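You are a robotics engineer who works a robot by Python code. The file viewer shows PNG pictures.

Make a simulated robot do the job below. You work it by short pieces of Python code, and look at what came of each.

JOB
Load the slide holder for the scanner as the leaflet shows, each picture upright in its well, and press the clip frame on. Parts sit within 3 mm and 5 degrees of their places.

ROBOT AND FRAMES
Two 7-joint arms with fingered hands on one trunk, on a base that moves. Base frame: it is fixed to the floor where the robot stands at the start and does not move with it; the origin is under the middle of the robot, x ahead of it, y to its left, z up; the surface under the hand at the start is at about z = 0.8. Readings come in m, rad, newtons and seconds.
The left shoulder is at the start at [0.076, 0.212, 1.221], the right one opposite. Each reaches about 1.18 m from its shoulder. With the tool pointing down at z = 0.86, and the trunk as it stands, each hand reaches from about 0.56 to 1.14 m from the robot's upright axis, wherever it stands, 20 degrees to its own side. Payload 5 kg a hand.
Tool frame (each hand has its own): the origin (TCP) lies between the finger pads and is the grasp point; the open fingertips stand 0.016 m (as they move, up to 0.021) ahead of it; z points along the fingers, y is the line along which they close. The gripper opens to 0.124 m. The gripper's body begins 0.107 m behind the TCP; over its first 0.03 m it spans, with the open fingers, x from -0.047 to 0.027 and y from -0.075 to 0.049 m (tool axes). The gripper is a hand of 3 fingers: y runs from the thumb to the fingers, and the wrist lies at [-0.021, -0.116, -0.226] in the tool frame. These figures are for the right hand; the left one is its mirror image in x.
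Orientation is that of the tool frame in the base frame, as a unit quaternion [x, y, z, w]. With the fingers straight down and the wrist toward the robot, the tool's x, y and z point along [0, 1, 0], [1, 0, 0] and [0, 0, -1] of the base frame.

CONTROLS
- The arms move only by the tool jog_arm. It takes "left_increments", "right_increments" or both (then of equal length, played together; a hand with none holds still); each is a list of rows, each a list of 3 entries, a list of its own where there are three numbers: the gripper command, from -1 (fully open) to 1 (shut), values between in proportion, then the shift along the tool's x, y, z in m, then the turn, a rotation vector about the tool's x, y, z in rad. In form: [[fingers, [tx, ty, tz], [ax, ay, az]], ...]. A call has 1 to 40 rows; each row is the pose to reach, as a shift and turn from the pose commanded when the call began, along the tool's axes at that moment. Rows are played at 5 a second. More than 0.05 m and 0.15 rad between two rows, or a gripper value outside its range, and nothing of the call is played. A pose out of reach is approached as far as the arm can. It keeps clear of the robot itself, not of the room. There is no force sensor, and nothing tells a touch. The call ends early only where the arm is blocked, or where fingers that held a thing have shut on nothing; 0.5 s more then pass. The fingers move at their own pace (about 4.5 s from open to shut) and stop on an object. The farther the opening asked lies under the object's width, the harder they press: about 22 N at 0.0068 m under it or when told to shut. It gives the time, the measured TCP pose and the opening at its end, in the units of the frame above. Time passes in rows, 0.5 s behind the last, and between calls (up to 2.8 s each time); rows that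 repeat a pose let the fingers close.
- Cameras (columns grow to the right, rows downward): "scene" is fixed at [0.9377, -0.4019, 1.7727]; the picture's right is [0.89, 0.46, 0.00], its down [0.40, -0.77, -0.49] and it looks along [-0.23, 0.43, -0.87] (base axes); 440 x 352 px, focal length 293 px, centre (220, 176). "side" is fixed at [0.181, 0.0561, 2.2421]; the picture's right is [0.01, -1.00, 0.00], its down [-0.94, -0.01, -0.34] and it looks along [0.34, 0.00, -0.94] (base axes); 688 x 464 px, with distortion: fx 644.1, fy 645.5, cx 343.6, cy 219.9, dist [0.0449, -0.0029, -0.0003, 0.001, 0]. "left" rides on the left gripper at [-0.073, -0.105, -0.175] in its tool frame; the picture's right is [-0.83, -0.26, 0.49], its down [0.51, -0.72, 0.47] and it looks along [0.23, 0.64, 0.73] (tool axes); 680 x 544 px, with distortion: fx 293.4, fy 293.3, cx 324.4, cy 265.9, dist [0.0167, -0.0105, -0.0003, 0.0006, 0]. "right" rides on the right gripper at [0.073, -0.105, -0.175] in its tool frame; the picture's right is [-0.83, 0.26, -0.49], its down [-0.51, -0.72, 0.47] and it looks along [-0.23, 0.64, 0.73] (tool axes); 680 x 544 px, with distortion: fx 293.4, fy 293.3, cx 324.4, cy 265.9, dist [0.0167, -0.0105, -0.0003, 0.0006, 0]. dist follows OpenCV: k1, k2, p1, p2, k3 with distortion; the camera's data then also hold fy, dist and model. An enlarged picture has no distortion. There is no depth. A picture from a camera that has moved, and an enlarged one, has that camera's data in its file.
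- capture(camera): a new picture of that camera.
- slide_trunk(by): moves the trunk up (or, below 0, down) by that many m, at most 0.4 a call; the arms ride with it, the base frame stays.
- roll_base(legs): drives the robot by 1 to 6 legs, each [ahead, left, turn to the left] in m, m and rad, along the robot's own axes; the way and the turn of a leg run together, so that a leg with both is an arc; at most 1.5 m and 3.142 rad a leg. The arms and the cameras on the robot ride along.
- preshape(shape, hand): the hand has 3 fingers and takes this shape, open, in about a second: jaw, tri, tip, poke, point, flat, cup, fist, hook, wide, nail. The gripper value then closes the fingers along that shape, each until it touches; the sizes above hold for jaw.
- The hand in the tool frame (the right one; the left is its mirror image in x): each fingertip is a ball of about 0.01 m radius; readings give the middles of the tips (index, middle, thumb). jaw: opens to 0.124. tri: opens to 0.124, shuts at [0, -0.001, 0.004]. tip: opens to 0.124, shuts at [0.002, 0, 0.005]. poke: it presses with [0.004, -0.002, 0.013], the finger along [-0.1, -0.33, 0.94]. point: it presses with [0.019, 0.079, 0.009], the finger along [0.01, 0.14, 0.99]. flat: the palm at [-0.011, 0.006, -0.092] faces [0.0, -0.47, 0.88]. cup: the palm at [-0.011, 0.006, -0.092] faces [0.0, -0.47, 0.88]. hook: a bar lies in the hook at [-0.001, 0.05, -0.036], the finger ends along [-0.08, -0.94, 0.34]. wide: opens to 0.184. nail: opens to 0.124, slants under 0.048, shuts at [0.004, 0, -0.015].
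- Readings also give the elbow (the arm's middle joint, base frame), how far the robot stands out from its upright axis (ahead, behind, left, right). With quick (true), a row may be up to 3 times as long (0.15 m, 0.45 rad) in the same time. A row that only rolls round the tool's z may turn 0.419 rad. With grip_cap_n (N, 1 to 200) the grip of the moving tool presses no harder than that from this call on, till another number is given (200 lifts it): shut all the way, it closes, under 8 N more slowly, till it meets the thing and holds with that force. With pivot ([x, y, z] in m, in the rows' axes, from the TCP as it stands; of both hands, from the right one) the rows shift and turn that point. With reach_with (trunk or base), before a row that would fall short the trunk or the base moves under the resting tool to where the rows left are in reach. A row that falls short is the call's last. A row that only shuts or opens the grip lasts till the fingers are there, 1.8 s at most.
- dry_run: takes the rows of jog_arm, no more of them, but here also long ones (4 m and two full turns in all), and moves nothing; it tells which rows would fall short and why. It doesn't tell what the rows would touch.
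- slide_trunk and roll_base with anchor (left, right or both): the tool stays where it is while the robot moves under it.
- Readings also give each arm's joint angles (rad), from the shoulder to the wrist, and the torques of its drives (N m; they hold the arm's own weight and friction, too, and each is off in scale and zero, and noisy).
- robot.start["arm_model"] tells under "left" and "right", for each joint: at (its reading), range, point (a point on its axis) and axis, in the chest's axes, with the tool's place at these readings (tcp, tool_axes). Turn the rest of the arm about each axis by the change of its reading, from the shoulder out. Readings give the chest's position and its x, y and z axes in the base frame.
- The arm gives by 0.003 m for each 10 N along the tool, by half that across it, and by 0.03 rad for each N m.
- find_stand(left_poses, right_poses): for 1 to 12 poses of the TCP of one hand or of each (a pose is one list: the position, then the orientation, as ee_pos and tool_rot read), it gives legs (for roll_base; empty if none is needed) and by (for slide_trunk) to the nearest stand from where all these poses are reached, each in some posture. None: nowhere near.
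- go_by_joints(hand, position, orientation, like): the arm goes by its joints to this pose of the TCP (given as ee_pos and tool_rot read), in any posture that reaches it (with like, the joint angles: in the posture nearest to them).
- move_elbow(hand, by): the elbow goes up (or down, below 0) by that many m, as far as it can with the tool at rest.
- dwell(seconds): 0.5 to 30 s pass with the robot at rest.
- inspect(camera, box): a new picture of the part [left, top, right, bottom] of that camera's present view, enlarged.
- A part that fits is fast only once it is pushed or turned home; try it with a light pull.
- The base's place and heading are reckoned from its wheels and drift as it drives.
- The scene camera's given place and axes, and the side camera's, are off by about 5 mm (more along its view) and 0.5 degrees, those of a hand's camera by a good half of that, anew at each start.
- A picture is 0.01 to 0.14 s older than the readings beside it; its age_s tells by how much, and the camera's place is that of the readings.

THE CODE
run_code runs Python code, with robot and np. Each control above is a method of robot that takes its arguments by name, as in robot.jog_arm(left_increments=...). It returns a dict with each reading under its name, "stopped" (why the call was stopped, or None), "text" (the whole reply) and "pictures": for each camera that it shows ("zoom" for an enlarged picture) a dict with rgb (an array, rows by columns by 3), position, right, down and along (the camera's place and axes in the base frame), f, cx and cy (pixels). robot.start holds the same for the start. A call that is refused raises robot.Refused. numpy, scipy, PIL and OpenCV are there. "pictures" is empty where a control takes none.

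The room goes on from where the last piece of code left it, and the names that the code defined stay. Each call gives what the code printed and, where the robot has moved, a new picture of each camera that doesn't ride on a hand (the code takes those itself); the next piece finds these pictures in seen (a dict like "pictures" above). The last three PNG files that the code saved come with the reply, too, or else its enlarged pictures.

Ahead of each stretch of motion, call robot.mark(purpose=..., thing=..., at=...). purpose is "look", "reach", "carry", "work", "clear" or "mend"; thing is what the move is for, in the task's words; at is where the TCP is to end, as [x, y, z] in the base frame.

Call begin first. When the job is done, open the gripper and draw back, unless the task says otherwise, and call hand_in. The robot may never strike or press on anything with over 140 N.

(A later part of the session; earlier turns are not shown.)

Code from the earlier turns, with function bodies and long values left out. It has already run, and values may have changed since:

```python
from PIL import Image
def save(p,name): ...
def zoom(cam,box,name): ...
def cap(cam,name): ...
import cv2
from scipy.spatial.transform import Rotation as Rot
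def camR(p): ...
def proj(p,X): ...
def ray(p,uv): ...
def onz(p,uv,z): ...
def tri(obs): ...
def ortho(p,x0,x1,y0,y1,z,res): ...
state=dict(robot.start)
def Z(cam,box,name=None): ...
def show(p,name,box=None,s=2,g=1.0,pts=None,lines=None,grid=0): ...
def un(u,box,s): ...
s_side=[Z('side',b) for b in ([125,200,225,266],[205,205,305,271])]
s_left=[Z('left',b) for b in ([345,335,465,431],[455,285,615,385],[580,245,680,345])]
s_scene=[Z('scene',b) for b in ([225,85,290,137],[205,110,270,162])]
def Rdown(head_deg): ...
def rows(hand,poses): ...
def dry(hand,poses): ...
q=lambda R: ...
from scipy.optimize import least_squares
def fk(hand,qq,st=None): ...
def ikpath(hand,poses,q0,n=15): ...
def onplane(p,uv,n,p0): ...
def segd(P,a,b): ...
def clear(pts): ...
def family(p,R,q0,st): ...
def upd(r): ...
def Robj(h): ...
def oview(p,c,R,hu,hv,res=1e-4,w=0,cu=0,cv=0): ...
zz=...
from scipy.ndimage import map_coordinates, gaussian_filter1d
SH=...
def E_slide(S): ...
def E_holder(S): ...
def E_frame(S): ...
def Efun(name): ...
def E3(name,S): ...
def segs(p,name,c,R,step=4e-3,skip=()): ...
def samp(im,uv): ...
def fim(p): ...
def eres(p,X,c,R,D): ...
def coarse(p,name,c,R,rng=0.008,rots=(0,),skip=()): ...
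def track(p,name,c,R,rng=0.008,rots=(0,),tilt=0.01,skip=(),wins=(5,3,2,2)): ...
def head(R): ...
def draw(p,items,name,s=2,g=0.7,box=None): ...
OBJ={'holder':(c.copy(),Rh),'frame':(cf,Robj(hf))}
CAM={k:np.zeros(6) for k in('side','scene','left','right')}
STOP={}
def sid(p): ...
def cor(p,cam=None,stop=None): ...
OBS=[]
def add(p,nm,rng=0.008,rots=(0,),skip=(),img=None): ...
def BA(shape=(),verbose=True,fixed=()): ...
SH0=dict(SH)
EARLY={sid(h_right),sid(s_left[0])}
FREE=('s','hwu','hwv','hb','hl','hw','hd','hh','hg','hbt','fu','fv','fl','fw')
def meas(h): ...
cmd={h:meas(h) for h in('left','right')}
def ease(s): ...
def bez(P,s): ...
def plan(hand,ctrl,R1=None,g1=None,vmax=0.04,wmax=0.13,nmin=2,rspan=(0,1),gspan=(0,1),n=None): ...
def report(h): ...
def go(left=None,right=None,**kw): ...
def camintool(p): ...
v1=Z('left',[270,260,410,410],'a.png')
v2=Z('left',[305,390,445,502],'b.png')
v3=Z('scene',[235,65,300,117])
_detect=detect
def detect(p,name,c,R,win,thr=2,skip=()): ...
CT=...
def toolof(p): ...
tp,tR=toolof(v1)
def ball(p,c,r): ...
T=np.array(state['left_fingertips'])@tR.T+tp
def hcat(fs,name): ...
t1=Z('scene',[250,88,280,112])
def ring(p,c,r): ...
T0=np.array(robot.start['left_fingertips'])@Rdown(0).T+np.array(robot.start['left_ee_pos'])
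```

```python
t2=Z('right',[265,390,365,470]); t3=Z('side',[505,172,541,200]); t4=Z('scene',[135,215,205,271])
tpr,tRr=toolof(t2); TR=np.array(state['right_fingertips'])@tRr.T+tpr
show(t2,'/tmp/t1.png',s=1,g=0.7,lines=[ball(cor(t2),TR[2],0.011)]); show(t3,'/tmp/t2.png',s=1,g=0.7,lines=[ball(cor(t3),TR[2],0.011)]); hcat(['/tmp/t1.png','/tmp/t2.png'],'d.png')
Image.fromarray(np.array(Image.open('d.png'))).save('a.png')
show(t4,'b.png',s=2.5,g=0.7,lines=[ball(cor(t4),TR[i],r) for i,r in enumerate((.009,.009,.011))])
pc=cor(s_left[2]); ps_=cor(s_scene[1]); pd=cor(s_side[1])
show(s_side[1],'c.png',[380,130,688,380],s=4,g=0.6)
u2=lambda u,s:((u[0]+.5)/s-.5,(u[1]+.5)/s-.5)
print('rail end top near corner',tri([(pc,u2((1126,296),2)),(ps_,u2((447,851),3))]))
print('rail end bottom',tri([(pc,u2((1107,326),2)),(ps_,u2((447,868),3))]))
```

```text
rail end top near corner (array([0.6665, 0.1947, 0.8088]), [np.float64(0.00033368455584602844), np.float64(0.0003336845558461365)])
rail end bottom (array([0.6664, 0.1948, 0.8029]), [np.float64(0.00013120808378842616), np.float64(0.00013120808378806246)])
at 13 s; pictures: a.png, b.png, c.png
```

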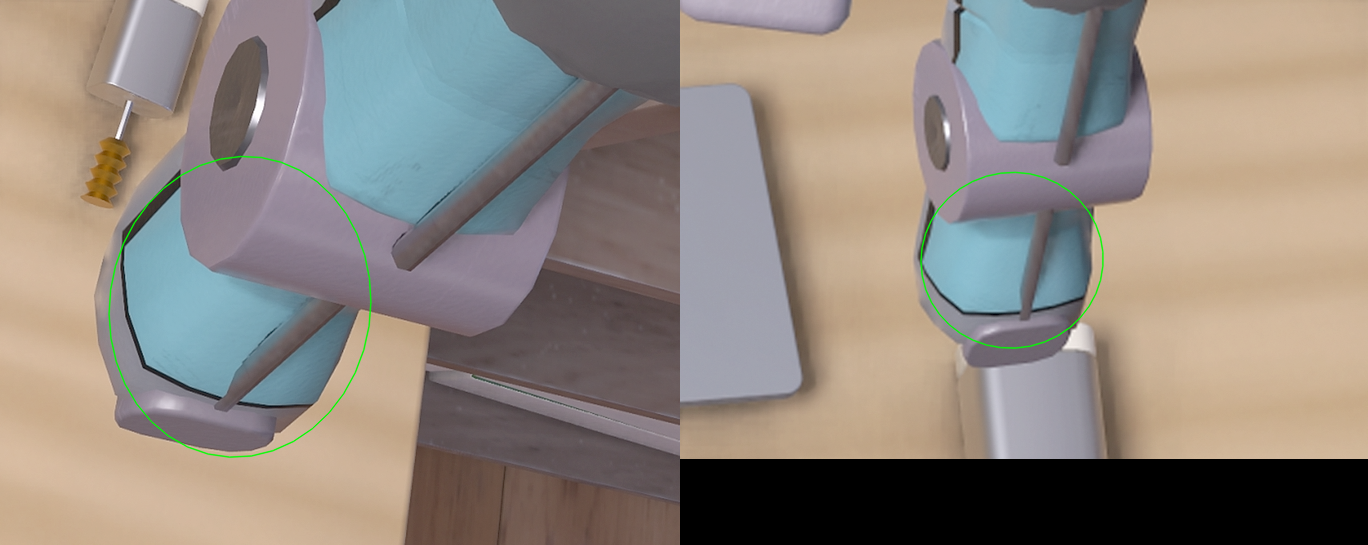

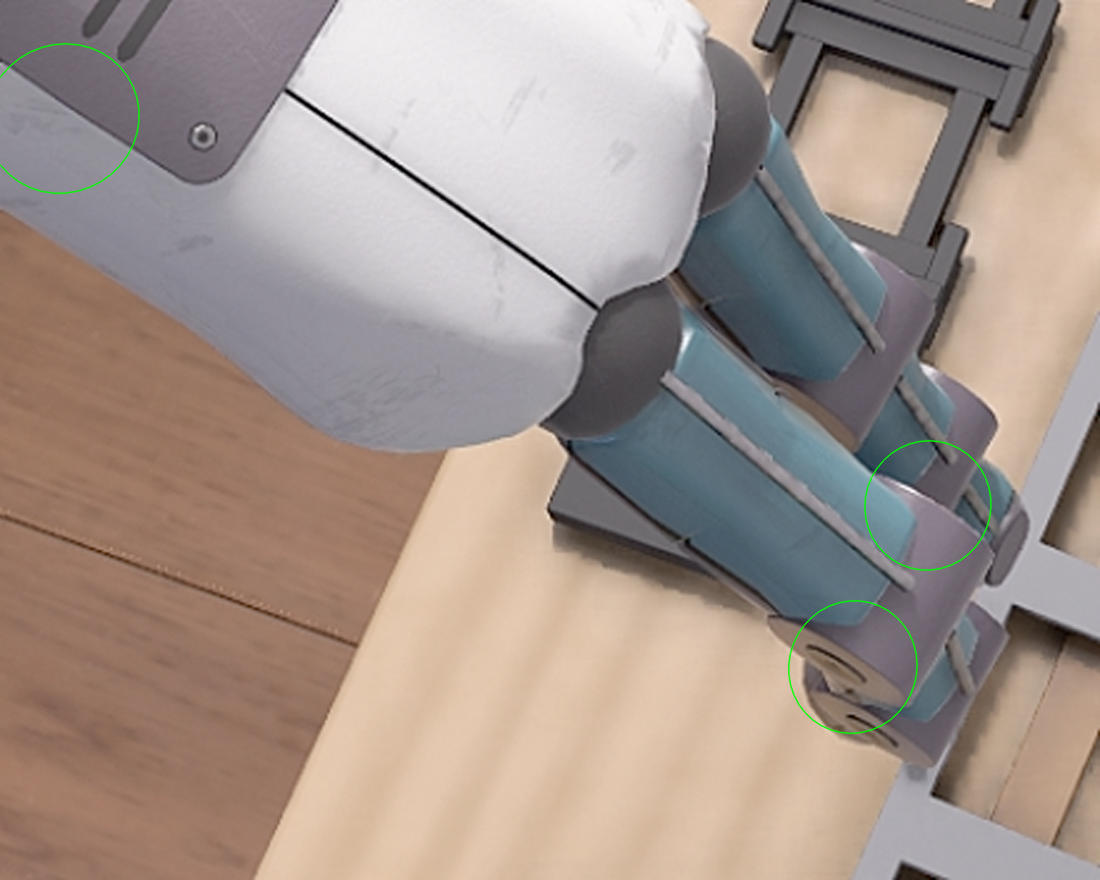

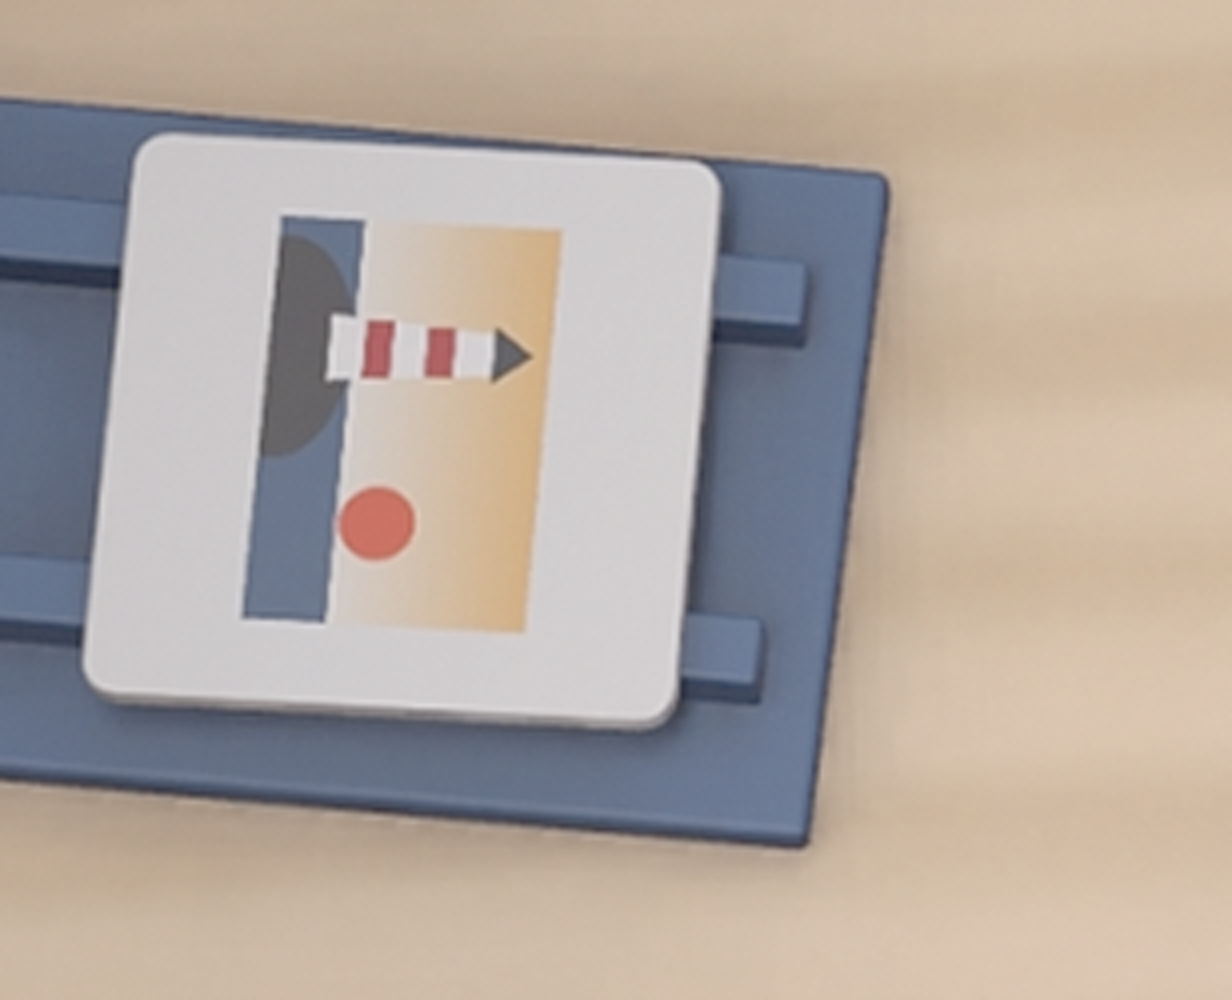

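```python
MASK={'left':None,'right':None}
def norm_xy(p,uv): uv=np.atleast_2d(uv); return np.c_[(uv[:,0]-p['cx'])/p['f'],(uv[:,1]-p['cy'])/p['f']]
def setmask(p,poly): p['mask']=norm_xy(p,np.array(poly,float)).astype(np.float32); return p['mask']
def detect(p,name,c,R,win,thr=2,skip=()):
    D=_detect(p,name,c,R,win,thr,skip)
    ms=p.get('mask')
    if ms is not None and len(D):
        for m in (ms if isinstance(ms,list) else [ms]):
            if len(D): D=D[[cv2.pointPolygonTest(m,(float(a),float(b)),False)<0 for a,b in norm_xy(p,D[:,2:4])]]
    return D
setmask(v1,[(0,0),(60,0),(200,180),(235,310),(290,350),(350,352),(410,410),(410,545),(0,545)])
OBS[:]=[o for o in OBS if o[0] is not v1]; add(v1,'boat',0.003)
def fitball(p,tipT,r,a0,a1):
    tp,tR=toolof(p); pc=cor(p); c=tp+tR@tipT; im=fim(p); u0=proj(pc,c)[0]; rp=r*p['f']/((c-pc['position'])@pc['along'])
    pts=[]
    for a in np.radians(np.linspace(a0,a1,25)):
        rr=rp+np.arange(-9,9,.25); d=np.array([np.cos(a),np.sin(a)]); pr=samp(im,u0+rr[:,None]*d); g=np.linalg.norm(gaussian_filter1d(pr,3,axis=0,order=1),axis=1); pts.append(u0+rr[np.argmax(g)]*d)
    pts=np.array(pts); x=least_squares(lambda x:np.r_[np.linalg.norm(pts-x[:2],axis=1)-x[2],(x[2]-rp)*.5],[*u0,rp],loss='soft_l1',f_scale=.5).x
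    print('ball pred',u0,rp,'fit',x,'r mm',1000*r*x[2]/rp); return x[:2]
BALLS=[(v1,np.array(state['left_fingertips'][0]),fitball(v1,np.array(state['left_fingertips'][0]),0.009,-25,135))]
import inspect as _i
def BA(shape=(),verbose=True,iters=10):
    cams=list(CAM); objs=sorted({o[1] for o in OBS}); stops=sorted({sid(o[0]) for o in OBS}-{None})
    ix={}; x0=[]; sc=[]
    def al(k,v,s): ix[k]=slice(len(x0),len(x0)+len(v)); x0.extend(v); sc.extend(s)
    for k in cams: al(k,CAM[k],[1e-3]*6)
    for k in objs: al(k,[*OBJ[k][0],head(OBJ[k][1])],[1e-3]*3+[.3])
    for k in stops: al(k,STOP.get(k,np.zeros(6)),[1e-3]*6)
    for k in shape: al('S'+k,[SH[k]],[1])
    x0=np.array(x0); sc=np.array(sc); blocks=[]; cache={}
    def Xs(nm,x):
        key=(Efun(nm),)+tuple(x[ix['S'+k]][0] for k in shape)
        if key not in cache: cache[key]=E3(nm,{**SH,**{k:x[ix['S'+k]][0] for k in shape}})
        return cache[key]
    for p,nm,D in OBS:
        cnt=np.bincount(D[:,0].astype(int))[D[:,0].astype(int)]; ppm=p['f']/np.linalg.norm(OBJ[nm][0]-p['position'])/1000
        sg=np.hypot(0.25,0.04*ppm)
        def f(x,p=p,nm=nm,D=D,cnt=cnt,sg=sg):
            o=x[ix[nm]]; e=eres(cor(p,x[ix[p['cam']]],x[ix[sid(p)]] if sid(p) else None),Xs(nm,x),o[:3],Robj(o[3]),D)/sg
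            return np.sign(e)*np.sqrt(2*(np.sqrt(1+e*e)-1))/np.sqrt(cnt)*1.2
        blocks.append((f,[p['cam'],nm]+([sid(p)] if sid(p) else [])+['S'+k for k in shape if k[0] in {E_slide:'sp',E_holder:'h',E_frame:'f'}[Efun(nm)]]))
    for p,tipT,uv in BALLS:
        tp,tR=toolof(p); c=tp+tR@tipT; sg=0.0003*p['f']/np.linalg.norm(c-p['position'])
        blocks.append((lambda x,p=p,c=c,uv=uv,sg=sg:(proj(cor(p,x[ix[p['cam']]]),c)[0]-uv)/sg,[p['cam']]))
    for k in cams:
        s=np.array([.004,.004,.007]+[.006]*3) if k in('side','scene') else np.array([.0022,.0022,.0035]+[.004]*3)
        blocks.append((lambda x,k=k,s=s:x[ix[k]]/s,[k]))
    for k in stops:
        s=np.array([.002,.002,.0006,.001,.001,.003]) if k in EARLY else np.array([.0005]*3+[.001]*3)
        blocks.append((lambda x,k=k,s=s:x[ix[k]]/s,[k]))
    for k in shape: blocks.append((lambda x,k=k:(x[ix['S'+k]]-SH0[k])/1.0,['S'+k]))
    sl=[k for k in('boat','mnt','house','tree','lh') if k in objs]
    blocks.append((lambda x:np.diff([x[ix[k]][2] for k in sl])/1e-4,sl))
    x=x0.copy()
    for it in range(iters):
        H=np.zeros((len(x),len(x))); g=np.zeros(len(x)); cost=0
        for f,ks in blocks:
            r=f(x); cost+=r@r; idx=np.concatenate([np.arange(len(x))[ix[k]] for k in ks]); J=np.zeros((len(r),len(idx)))
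            for j,i in enumerate(idx):
                y=x.copy(); y[i]+=sc[i]*1e-3; J[:,j]=(f(y)-r)/1e-3
            H[np.ix_(idx,idx)]+=J.T@J; g[idx]+=J.T@r
        dx=-np.linalg.solve(H+1e-6*np.eye(len(x)),g); x+=dx*sc*(0.55 if it<4 else 0.8)
    sd=np.sqrt(np.diag(np.linalg.inv(H)))
    for k in cams: CAM[k]=x[ix[k]]
    for k in objs: OBJ[k]=(x[ix[k]][:3],Robj(x[ix[k]][3]))
    for k in stops: STOP[k]=x[ix[k]]
    for k in shape: SH[k]=x[ix['S'+k]][0]
    print('cost',round(cost,1),'step',np.abs(dx).max().round(3))
    if verbose:
        for k in cams: print(k,(1000*CAM[k]).round(1),'+-',sd[ix[k]].round(1))
        for k in objs: print(k,x[ix[k]],'+-',sd[ix[k]][:3].round(1))
        if verbose==1:
            for k in stops: print(k[0],np.array(k[1:]),(1000*STOP[k]).round(1))
            print({k:round(float(SH[k]),2) for k in shape})
FREE2=FREE+('pu','pv')
BA(FREE2)
def locate(p,nm,guess=None,rng=0.004,tilt=0.003,img=None,rots=(0,),skip=(),g=0.6):
    fim(p); pc=cor(p); cc,RR,D,e=track(pc,nm,*(guess or OBJ[nm]),rng=rng,tilt=tilt,rots=rots,skip=skip)
    print(p['cam'],nm,cc,'head %.2f'%head(RR),'normal',RR[:2,2],len(D),'%.2f'%e.std())
    if img: draw(pc,[(nm,cc,RR,D)],img,g=g)
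    return cc,RR
bc,bR=locate(v1,'boat'); mc,mR=locate(v2,'mnt'); tp,tR=toolof(v1); print('tool',tp,'fk',fk('left',state['left_joint angles'])[0])
```

```text
left boat [-0.3  0.1  0.7] 87.66 24 0.05
ball pred [237.6192  95.5599] 39.79394445181553 fit [241.3219  97.644   39.922 ] r mm 9.028966452864672
cost 223.2 step 0.001
side [-1.1  4.4  4.6  5.6 -2.  -0.5] +- [1.7 2.1 1.  1.4 1.1 1.6]
scene [ 2.7 -1.2  2.7  3.3  3.5 -1.9] +- [2.1 1.6 0.9 1.3 1.6 1.9]
left [ 1.4  1.7 -0.9 -0.2 -1.6 -4.3] +- [0.4 0.4 0.9 1.5 1.3 1.5]
right [-3.3  1.4 -1.9  6.7 -3.5  2.1] +- [0.9 1.1 1.2 1.8 1.4 1.6]
boat [ 0.679   0.5311  0.8151 87.7011] +- [0.4 0.5 0.8]
frame [ 0.7873 -0.2232  0.8117  5.6938] +- [1.2 0.6 0.9]
holder [ 0.6856 -0.1296  0.8088  8.2443] +- [1.1 0.5 0.8]
house [ 0.6672  0.3794  0.8151 -6.3041] +- [0.4 0.5 0.8]
lh [  0.6559   0.2269   0.815  -92.3369] +- [0.6 0.5 0.8]
mnt [  0.674    0.4575   0.8151 -96.3239] +- [0.4 0.5 0.8]
tree [  0.6613   0.3026   0.8151 172.7006] +- [0.5 0.5 0.8]
left [0.6757 0.32   1.0345] [ 0.4  0.5  0.5  0.4 -0.4  0.6]
left [0.6763 0.4921 1.035 ] [-0.2 -1.1  0.5 -0.5  0.   0.5]
left [0.6914 0.531  0.8556] [ 0.3 -0.2 -0.7 -0.4  0.2 -0.3]
right [ 0.7316 -0.099   1.1187] [ 0.4 -1.4  0.6 -0.1  0.3  0.3]
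right [ 0.7326 -0.2691  1.1194] [ 0.2  0.6 -0.4  0.3 -0.2  0.1]
{'s': 24.84, 'hwu': 17.94, 'hwv': 15.97, 'hb': 23.02, 'hl': 99.12, 'hw': 30.99, 'hd': 2.56, 'hh': 7.69, 'hg': 12.0, 'hbt': 4.73, 'fu': 21.08, 'fv': 19.16, 'fl': 97.8, 'fw': 26.83, 'pu': 17.95, 'pv': 11.95}
left boat [0.6785 0.5316 0.8155] head 87.61 normal [0.0007 0.0007] 24 0.07
left mnt [0.6737 0.4578 0.8157] head -96.37 normal [-0.0025 -0.0047] 40 0.14
tool [0.6894 0.531  0.8571] fk [0.6905 0.5295 0.856 ]
at 13 s; pictures: none, as the robot has not moved
```

```python
want=bc+bR@np.array([-0.0008,0.0011,0.0056+0.007])
tgt=cmd['left'][0]+(want-tp); print(tgt)
robot.mark(purpose='reach',thing='sailboat slide',at=list(map(float,tgt-[0,0,0.007])))
r=go(left=plan('left',[tgt+[0,0,0.02],tgt+[0,0,0.01],tgt],None,0.12,n=6,gspan=(0,0.5)),grip_cap_n=8)
v4=Z('left',[275,265,395,385]); tp,tR=toolof(v4); print('tool',tp,1000*Rot.from_matrix(tR@cmd['left'][1].T).as_rotvec())
show(v4,'a.png',s=2,g=0.55); t1=Z('scene',[245,82,285,114]); show(t1,'b.png',s=2.5,g=0.55)
```

```text
[0.6772 0.533  0.826 ]
left t 14.4 pos [0.6778 0.5323 0.8261] err mm [ 0.6 -0.7  0.1] rot err mrad [-4.1 -5.9 -1.7] w 0.0559 tips [[-0.0003, 0.0365, 0.0051], [0.0126, -0.0043, -0.056], [-0.0004, -0.0374, 0.0042]] elbow [0.2499, 0.3362, 0.8841] q [0.876, 0.653, 0.161, 1.552, -0.059, -1.815, 1.14] tq [31.37, 23.64, 8.16, 11.8, -1.23, 0.34, 0.31] chest [0.0591, -0.1715, 1.2311]
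tool [0.6763 0.5329 0.8248] [-4.2325 -3.2789 -0.4188]
at 14 s; pictures: scene, side, a.png, b.png
```

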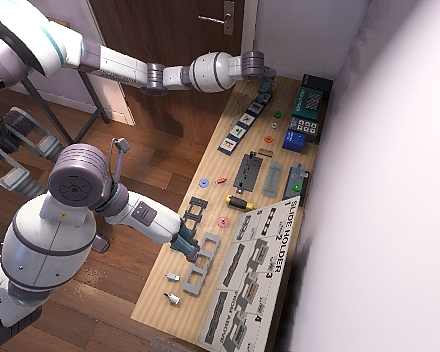

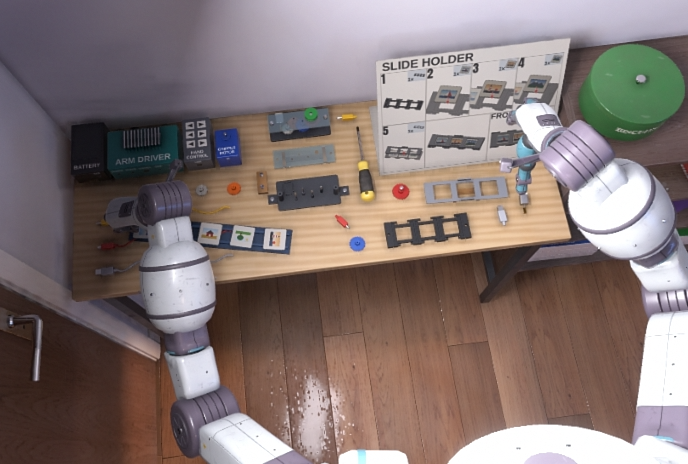

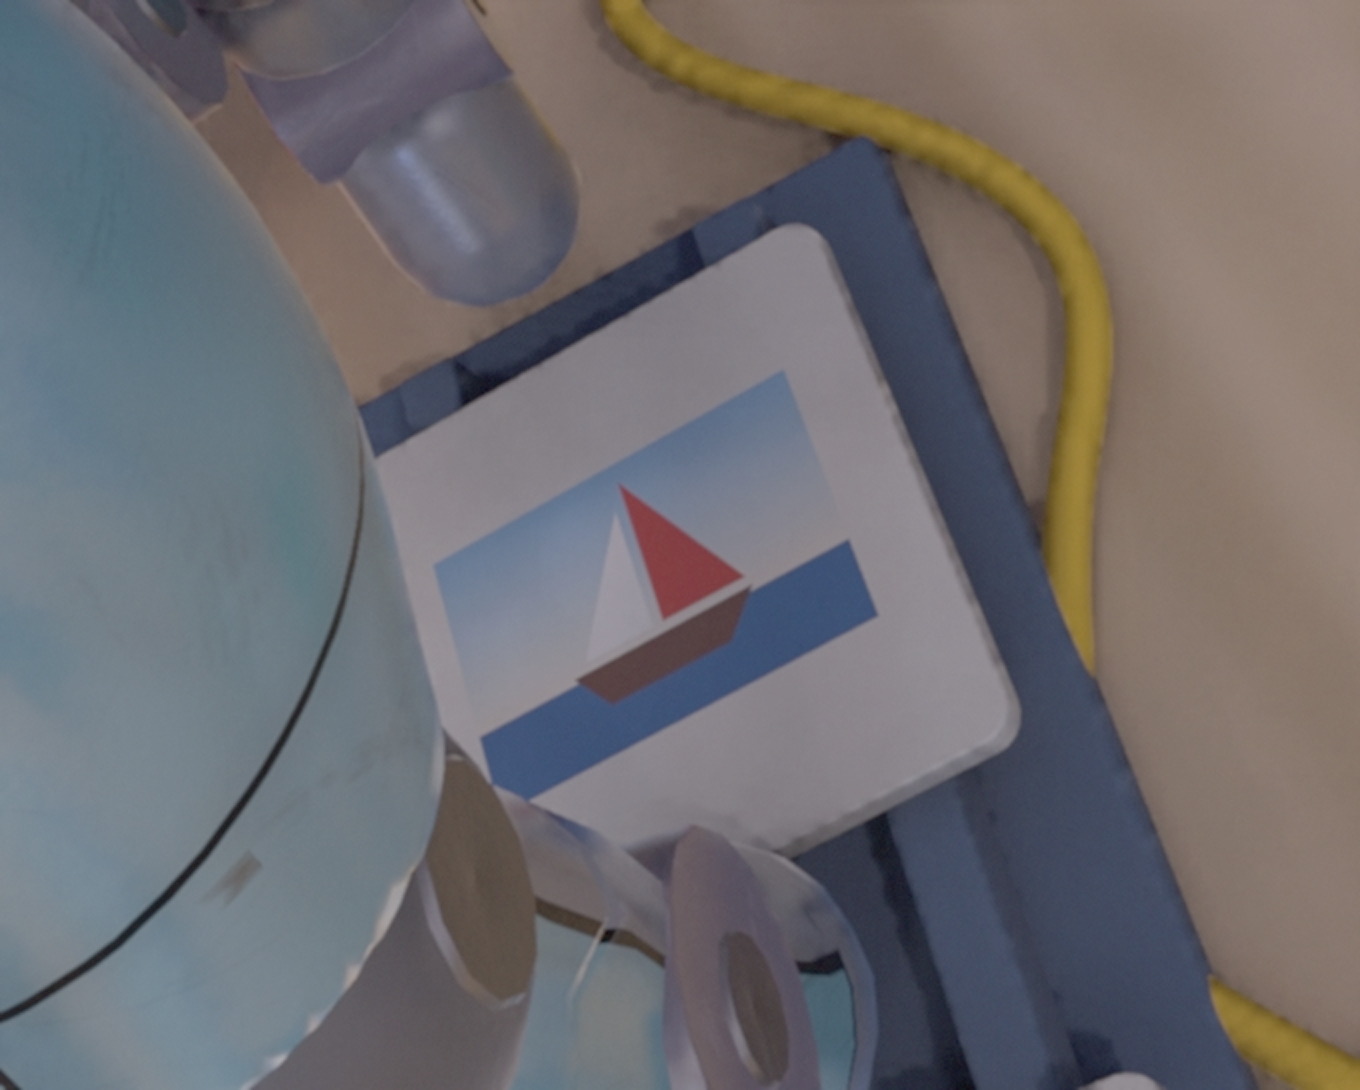

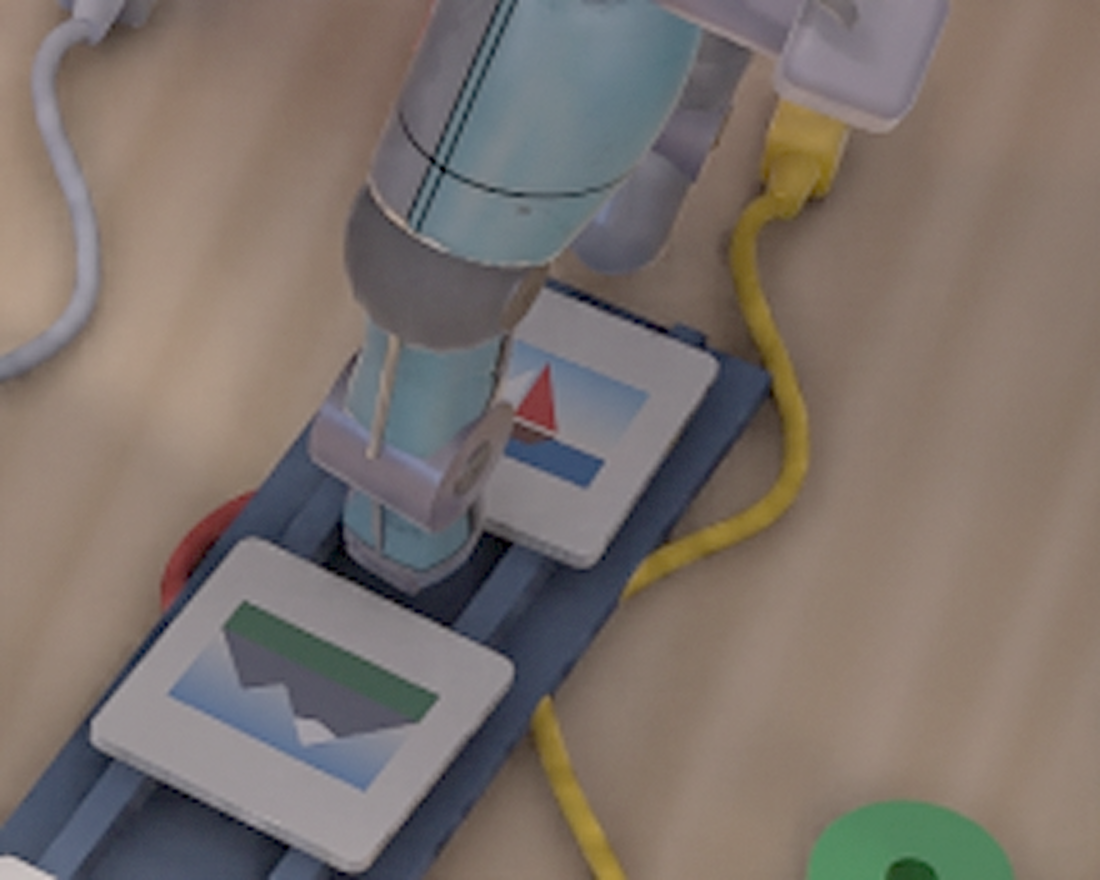

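```python
ML=setmask(v4,[(0,0),(30,0),(125,90),(190,200),(230,355),(270,392),(320,415),(350,405),(420,440),(445,545),(0,545)])
def rel(p,c,R):
    tp,tR=toolof(p); return tR.T@(c-tp),tR.T@R
def tipsin(p,c,R):
    tp,tR=toolof(p); T=np.array(state[p['cam']+'_fingertips'])@tR.T+tp
    print('  tcp in obj mm',(1000*(tp-c)@R).round(2),'tips',(1000*(T-c)@R).round(1).tolist(),'yaw diff %.2f'%(head(tR)-head(R))); return (tp-c)@R
bc,bR=locate(v4,'boat',img='a.png'); tipsin(v4,bc,bR)
v5=Z('left',[345,375,545,535]); mc,mR=locate(v5,'mnt'); print((mc-bc)@bR)
uvb=fitball(v4,np.array(state['left_fingertips'][0]),0.009,-25,135); BALLS.append((v4,np.array(state['left_fingertips'][0]),uvb))
t2=Z('side',[90,190,190,256]); show(t2,'b.png',s=1.5,g=0.55)
```

```text
left boat [0.6782 0.5316 0.8131] head 87.70 normal [0.0018 0.0029] 28 0.20
  tcp in obj mm [-1.9   1.24 11.71] tips [[-1.4, 37.7, 6.6], [-14.8, -2.9, 67.6], [-1.6, -36.2, 7.5]] yaw diff -0.27
left mnt [0.6734 0.4579 0.8133] head -96.28 normal [-0.0003 -0.0006] 22 0.12
[-0.0018 -0.0738 -0.    ]
ball pred [240.0884 106.2504] 49.88541407064872 fit [240.4829 104.1784  48.5787] r mm 8.764250719918117
at 14 s; pictures: a.png, b.png
```

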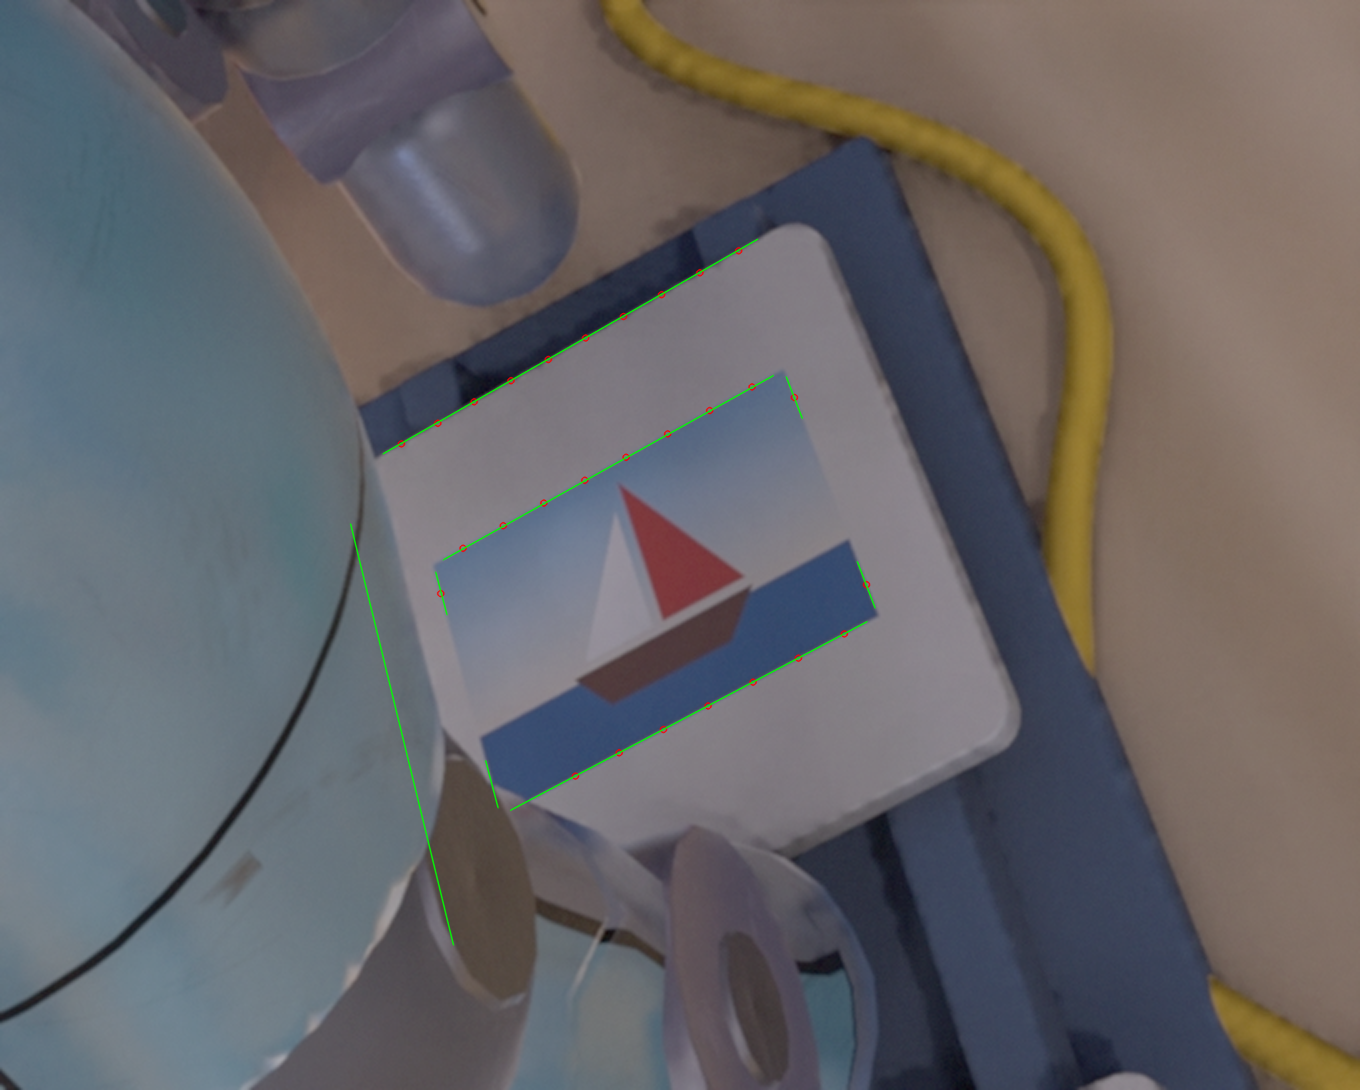

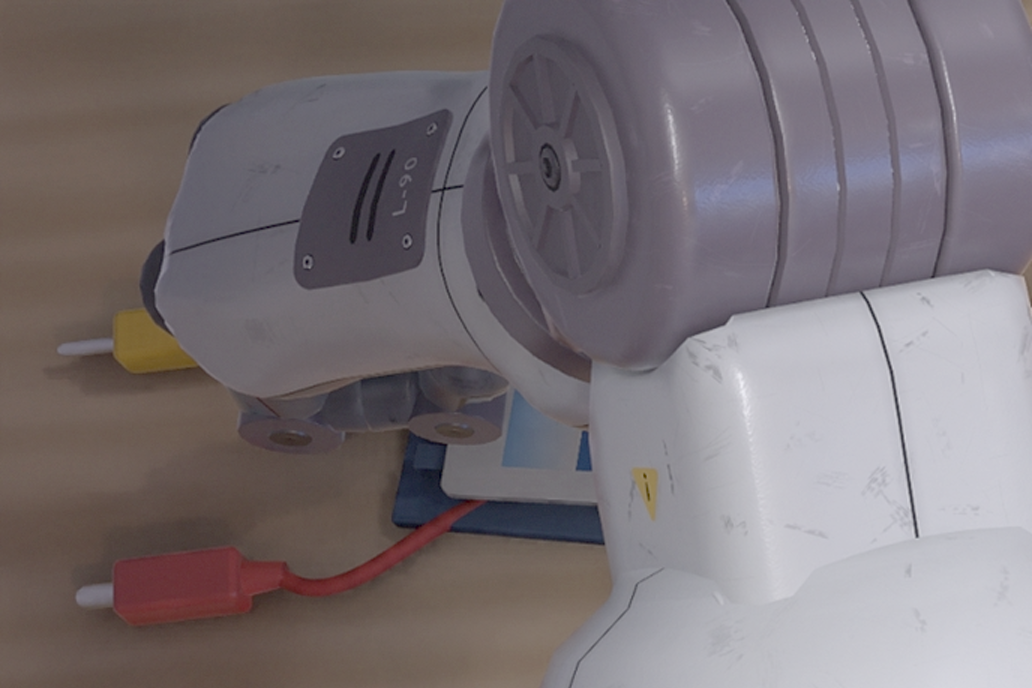

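```python
cur=tipsin(v4,bc,bR)
tgt=cmd['left'][0]+bR@(np.array([-0.0006,0.0008,0.0060])-cur)
R=cmd['left'][1]
ps=plan('left',[tgt],n=3); ps+=[(0.12,tgt,R),(0.28,tgt,R),(0.28,tgt,R)]
r=go(left=ps,grip_cap_n=6)
def look(nm,img='a.png',box=[275,265,395,385],guess=None,**k):
    v=Z('left',box); v['mask']=ML; c,R=locate(v,nm,guess,img=img,**k); cur=tipsin(v,c,R); return v,c,R,cur
v6,bc,bR,cur=look('boat',tilt=0.05)
t1=Z('scene',[245,82,285,114]); show(t1,'b.png',s=2,g=0.55)
```

```text
tcp in obj mm [-1.9   1.24 11.71] tips [[-1.4, 37.7, 6.6], [-14.8, -2.9, 67.6], [-1.6, -36.2, 7.5]] yaw diff -0.27
left t 16.5 pos [0.6799 0.5312 0.8214] err mm [ 1.4 -1.3  1.1] rot err mrad [-4.1 -5.9 -1.7] w 0.0476 tips [[-0.001, 0.033, 0.005], [0.0128, -0.005, -0.0645], [0.0006, -0.0324, 0.0032]] elbow [0.2483, 0.3334, 0.8814] q [0.876, 0.648, 0.157, 1.543, -0.065, -1.806, 1.145] tq [30.47, 23.25, 8.1, 10.39, -0.92, 0.31, 0.21] chest [0.059, -0.1715, 1.2311]
left boat [0.6797 0.53   0.8186] head 88.00 normal [0.0174 0.0416] 22 0.27
  tcp in obj mm [-1.11  1.18  2.21] tips [[0.3, 34.3, -1.5], [-15.4, -6.2, 66.2], [-2.0, -31.1, -2.3]] yaw diff -0.64
at 16 s; pictures: scene, side, a.png, b.png
```

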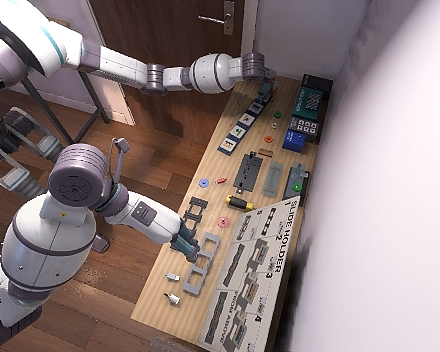

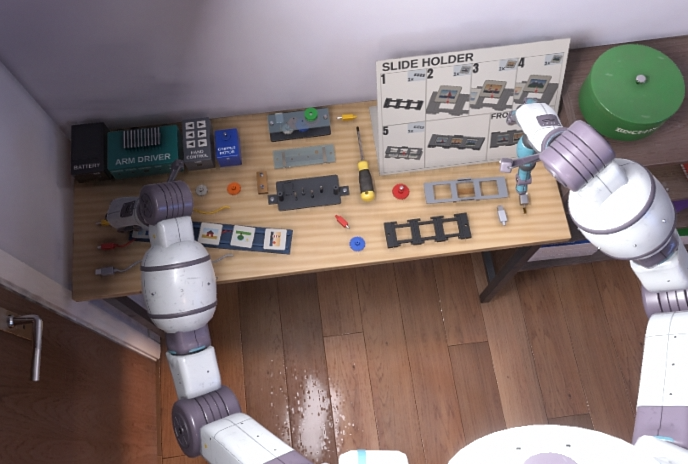

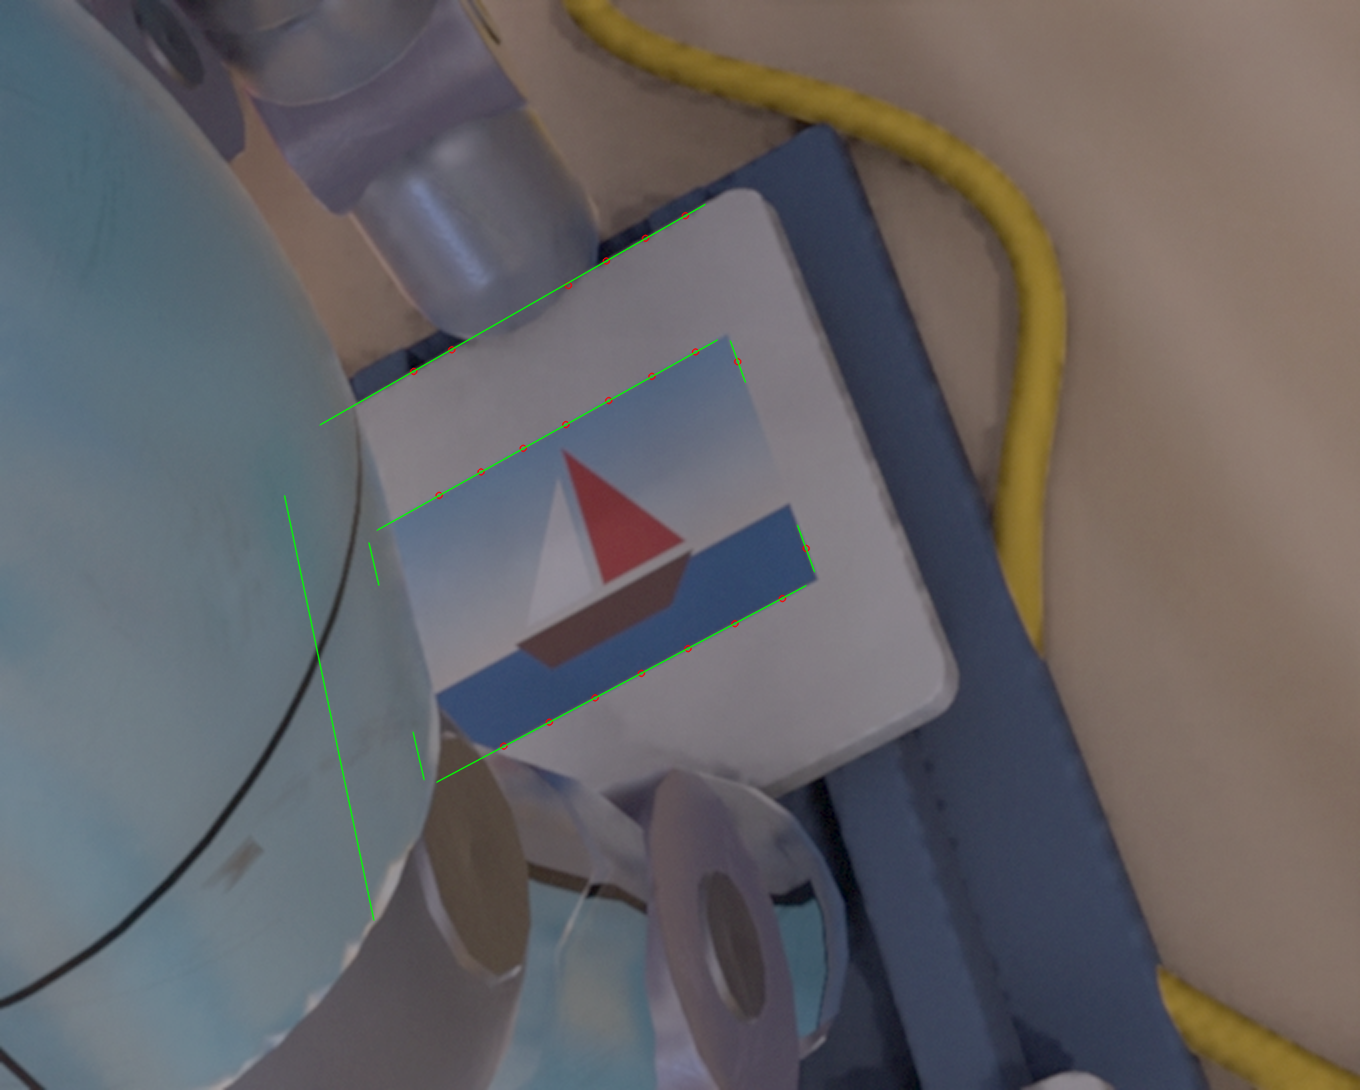

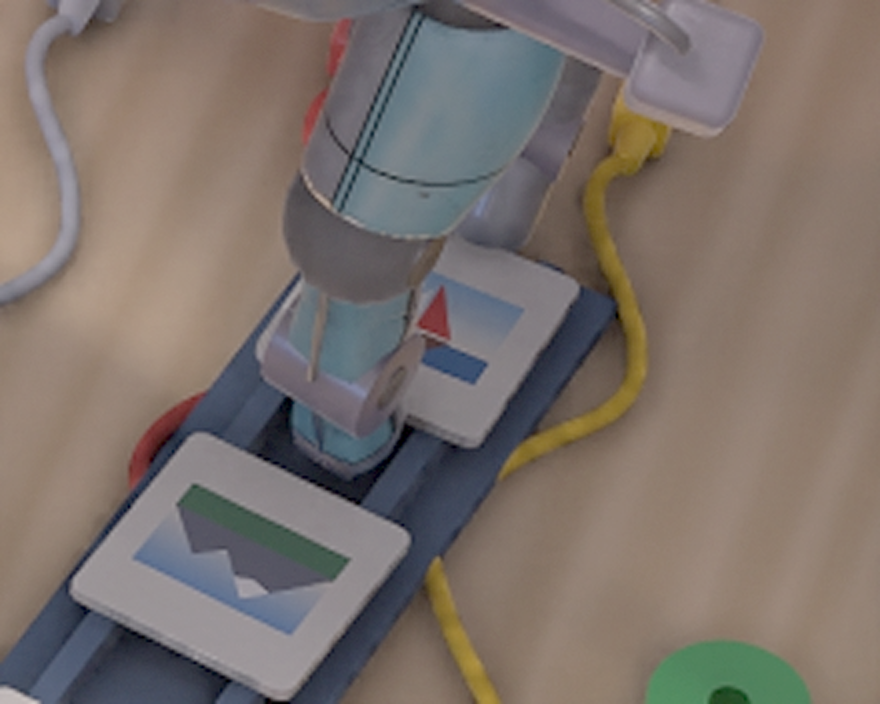

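```python
TPL={}
def mktpl(p,nm,c,R):
    U,V=np.meshgrid(np.arange(-20,20.01,.15),np.arange(-14,14.01,.15)); X=np.c_[U.ravel(),V.ravel(),0*U.ravel()]*1e-3
    pc=cor(p); uv=proj(pc,X); ok=unmasked(p,uv); TPL[nm]=(p,X[ok],uv[ok],p['f']/np.linalg.norm(c-pc['position'])/1000)
def unmasked(p,uv,pad=3):
    Hh,Ww=p['rgb'].shape[:2]; m=np.zeros((Hh,Ww),np.uint8); ms=p.get('mask')
    if ms is not None:
        for q_ in (ms if isinstance(ms,list) else [ms]): cv2.fillPoly(m,[np.round(q_*p['f']+[p['cx'],p['cy']]).astype(np.int32)],1)
    m=cv2.dilate(m,np.ones((2*pad+1,)*2,np.uint8)); u=np.round(uv).astype(int)
    ok=(u[:,0]>3)&(u[:,1]>3)&(u[:,0]<Ww-4)&(u[:,1]<Hh-4); u[~ok]=0; return ok&(m[u[:,1],u[:,0]]==0)
def photo(p,nm,c,R,tilt=1.0,blurs=(1.0,0.5,0.2),quiet=False):
    tp_,X0,uv0,ppm0=TPL[nm]; pc=cor(p); ppm=p['f']/np.linalg.norm(c-pc['position'])/1000
    for b in blurs:
        st=5 if b>0.3 else 2
        ok=unmasked(p,proj(pc,X0@R.T+c),int(2*b*ppm)+2)&unmasked(tp_,uv0,int(2*b*ppm0)+1); X=X0[ok][::st]
        T=samp(cv2.GaussianBlur(tp_['rgb'].astype(np.float32),(0,0),b*ppm0),uv0[ok][::st]); im=cv2.GaussianBlur(p['rgb'].astype(np.float64),(0,0),b*ppm)
        Qs=[np.linalg.qr(np.c_[T,T[:,k]**2/100,np.ones(len(T)),T[:,k:k+1]*X[:,:2]*50])[0] for k in range(3)]
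        def f(x):
            R2=Rot.from_rotvec(x[3:]*1e-2).as_matrix()@R
            I=samp(im,proj(pc,X@R2.T+c+x[:3]*1e-3)); e=np.concatenate([I[:,k]-Qs[k]@(Qs[k].T@I[:,k]) for k in range(3)])
            return np.r_[e*30/I.std(),R2[:2,2]/tilt*10]
        x=np.zeros(6)
        for it in range(12):
            r=f(x); J=np.stack([(f(x+d*.02)-f(x-d*.02))/.04 for d in np.eye(6)],1); w=1/np.sqrt(1+(r/3)**2); w[-2:]=1
            H=J.T@(J*w[:,None]); dx=-np.linalg.solve(H+np.eye(6)*(30 if b>.3 else 1),J.T@(w*r)); x+=dx
            if np.abs(dx).max()<.01: break
        c=c+x[:3]*1e-3; R=Rot.from_rotvec(x[3:]*1e-2).as_matrix()@R
    if not quiet: print('photo',p['cam'],nm,c,'head %.2f'%head(R),'normal',R[:2,2],'rms %.2f'%r.std())
    return c,R
c4,R4=locate(v4,'boat',tilt=0.001); mktpl(v4,'boat',c4,R4)
c2,R2=locate(v2,'mnt',tilt=0.001); mktpl(v2,'mnt',c2,R2)
c1,R1=locate(v1,'boat'); photo(v1,'boat',c1,R1)
bc,bR=photo(v6,'boat',bc,bR); cur=tipsin(v6,bc,bR)
v7=Z('left',[345,375,545,535]); mc,mR=locate(v7,'mnt'); print((mc-bc)@mR); tipsin(v7,mc,mR)
locate(t1,'mnt')
```

```text
left boat [0.6781 0.5317 0.8128] head 87.66 normal [0.0002 0.0003] 28 0.24
left mnt [0.6738 0.4578 0.8158] head -96.33 normal [-0.0005 -0.0006] 40 0.20
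left boat [0.6785 0.5316 0.8155] head 87.61 normal [0.0007 0.0007] 24 0.07
numpy/_core/_methods.py:222: RuntimeWarning: Degrees of freedom <= 0 for slice
  ret = _var(a, axis=axis, dtype=dtype, out=out, ddof=ddof,
numpy/_core/_methods.py:180: RuntimeWarning: invalid value encountered in divide
  arrmean = um.true_divide(arrmean, div, out=arrmean,
numpy/_core/_methods.py:214: RuntimeWarning: invalid value encountered in scalar divide
  ret = ret.dtype.type(ret / rcount)
photo left boat [0.6785 0.5316 0.8155] head 87.61 normal [0.0007 0.0007] rms 0.00
photo left boat [0.6797 0.53   0.8186] head 87.99 normal [0.0155 0.0369] rms 0.11
  tcp in obj mm [-1.11  1.19  2.21] tips [[0.3, 34.3, -1.6], [-15.3, -5.9, 66.2], [-2.0, -31.1, -2.1]] yaw diff -0.64
left mnt [0.6734 0.4565 0.8141] head -96.37 normal [-0.0001 -0.0005] 18 0.10
[-0.0019  0.0737 -0.0045]
  tcp in obj mm [  3.08 -74.92   6.64] tips [[4.2, -107.9, 1.5], [15.9, -69.3, 71.1], [1.5, -42.5, 3.5]] yaw diff 183.73
scene mnt [0.6738 0.4583 0.8134] head -96.34 normal [0.0013 0.0012] 40 0.14
at 16 s; pictures: 070_zoom.png
```

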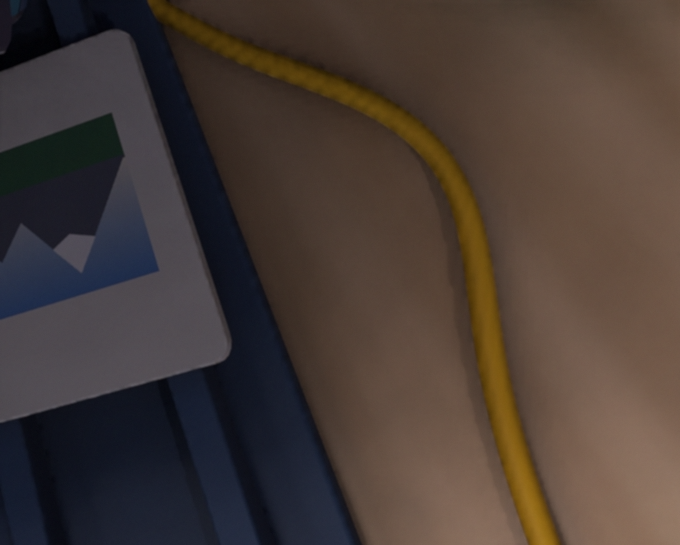

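```python
def mktpl(p,nm,c,R):
    U,V=np.meshgrid(np.arange(-20,20.01,.15),np.arange(-14,14.01,.15)); X=np.c_[U.ravel(),V.ravel(),0*U.ravel()]*1e-3
    pc=cor(p); uv=proj(pc,X@R.T+c); ok=unmasked(p,uv); TPL[nm]=(p,X[ok],uv[ok],p['f']/np.linalg.norm(c-pc['position'])/1000)
mktpl(v4,'boat',c4,R4); mktpl(v2,'mnt',c2,R2)
photo(v1,'boat',c1,R1)
for p in (s_left[0],s_scene[0]): photo(p,'boat',*locate(p,'boat'))
bc,bR=photo(v6,'boat',bc,bR); cur=tipsin(v6,bc,bR)
mc,mR=photo(v7,'mnt',mc,mR); print((mc-bc)@mR)
```

```text
photo left boat [0.6786 0.5314 0.8157] head 87.72 normal [0.0092 0.0248] rms 4.96
left boat [0.6793 0.5324 0.8143] head 87.69 normal [-0.0011 -0.0001] 40 0.08
photo left boat [0.68   0.5331 0.8115] head 87.19 normal [-0.029   0.0104] rms 3.57
scene boat [0.6786 0.5325 0.8137] head 87.61 normal [0.0004 0.0012] 40 0.12
photo scene boat [0.6814 0.5226 0.8239] head 87.38 normal [-0.0012  0.0214] rms 5.95
photo left boat [0.6782 0.5332 0.8132] head 87.42 normal [-0.0017  0.0033] rms 3.41
  tcp in obj mm [ 0.5  -1.88  7.58] tips [[1.6, 31.1, 2.6], [-12.6, -6.9, 72.0], [-0.1, -34.3, 4.4]] yaw diff -0.06
photo left mnt [0.6734 0.4565 0.814 ] head -96.46 normal [-0.0021 -0.007 ] rms 1.26
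[-0.0038  0.0767  0.0013]
at 16 s; pictures: none, as the robot has not moved
```

```python
for i in range(2): bc,bR=photo(v6,'boat',bc,bR,blurs=(0.3,0.2))
A=oview(cor(v4),c4,R4,.03,.03).astype(float); B=oview(cor(v6),bc,bR,.03,.03).astype(float)
o=np.hstack([A*2,B*2,128+5*(B*A[200:400,250:450].mean()/B[200:400,250:450].mean()-A)]).clip(0,255).astype(np.uint8); Image.fromarray(o).save('a.png')
```

```text
photo left boat [0.6782 0.5332 0.8131] head 87.42 normal [-0.0014  0.0027] rms 3.41
photo left boat [0.6782 0.5332 0.8131] head 87.43 normal [-0.0013  0.0026] rms 3.41
at 16 s; pictures: a.png
```

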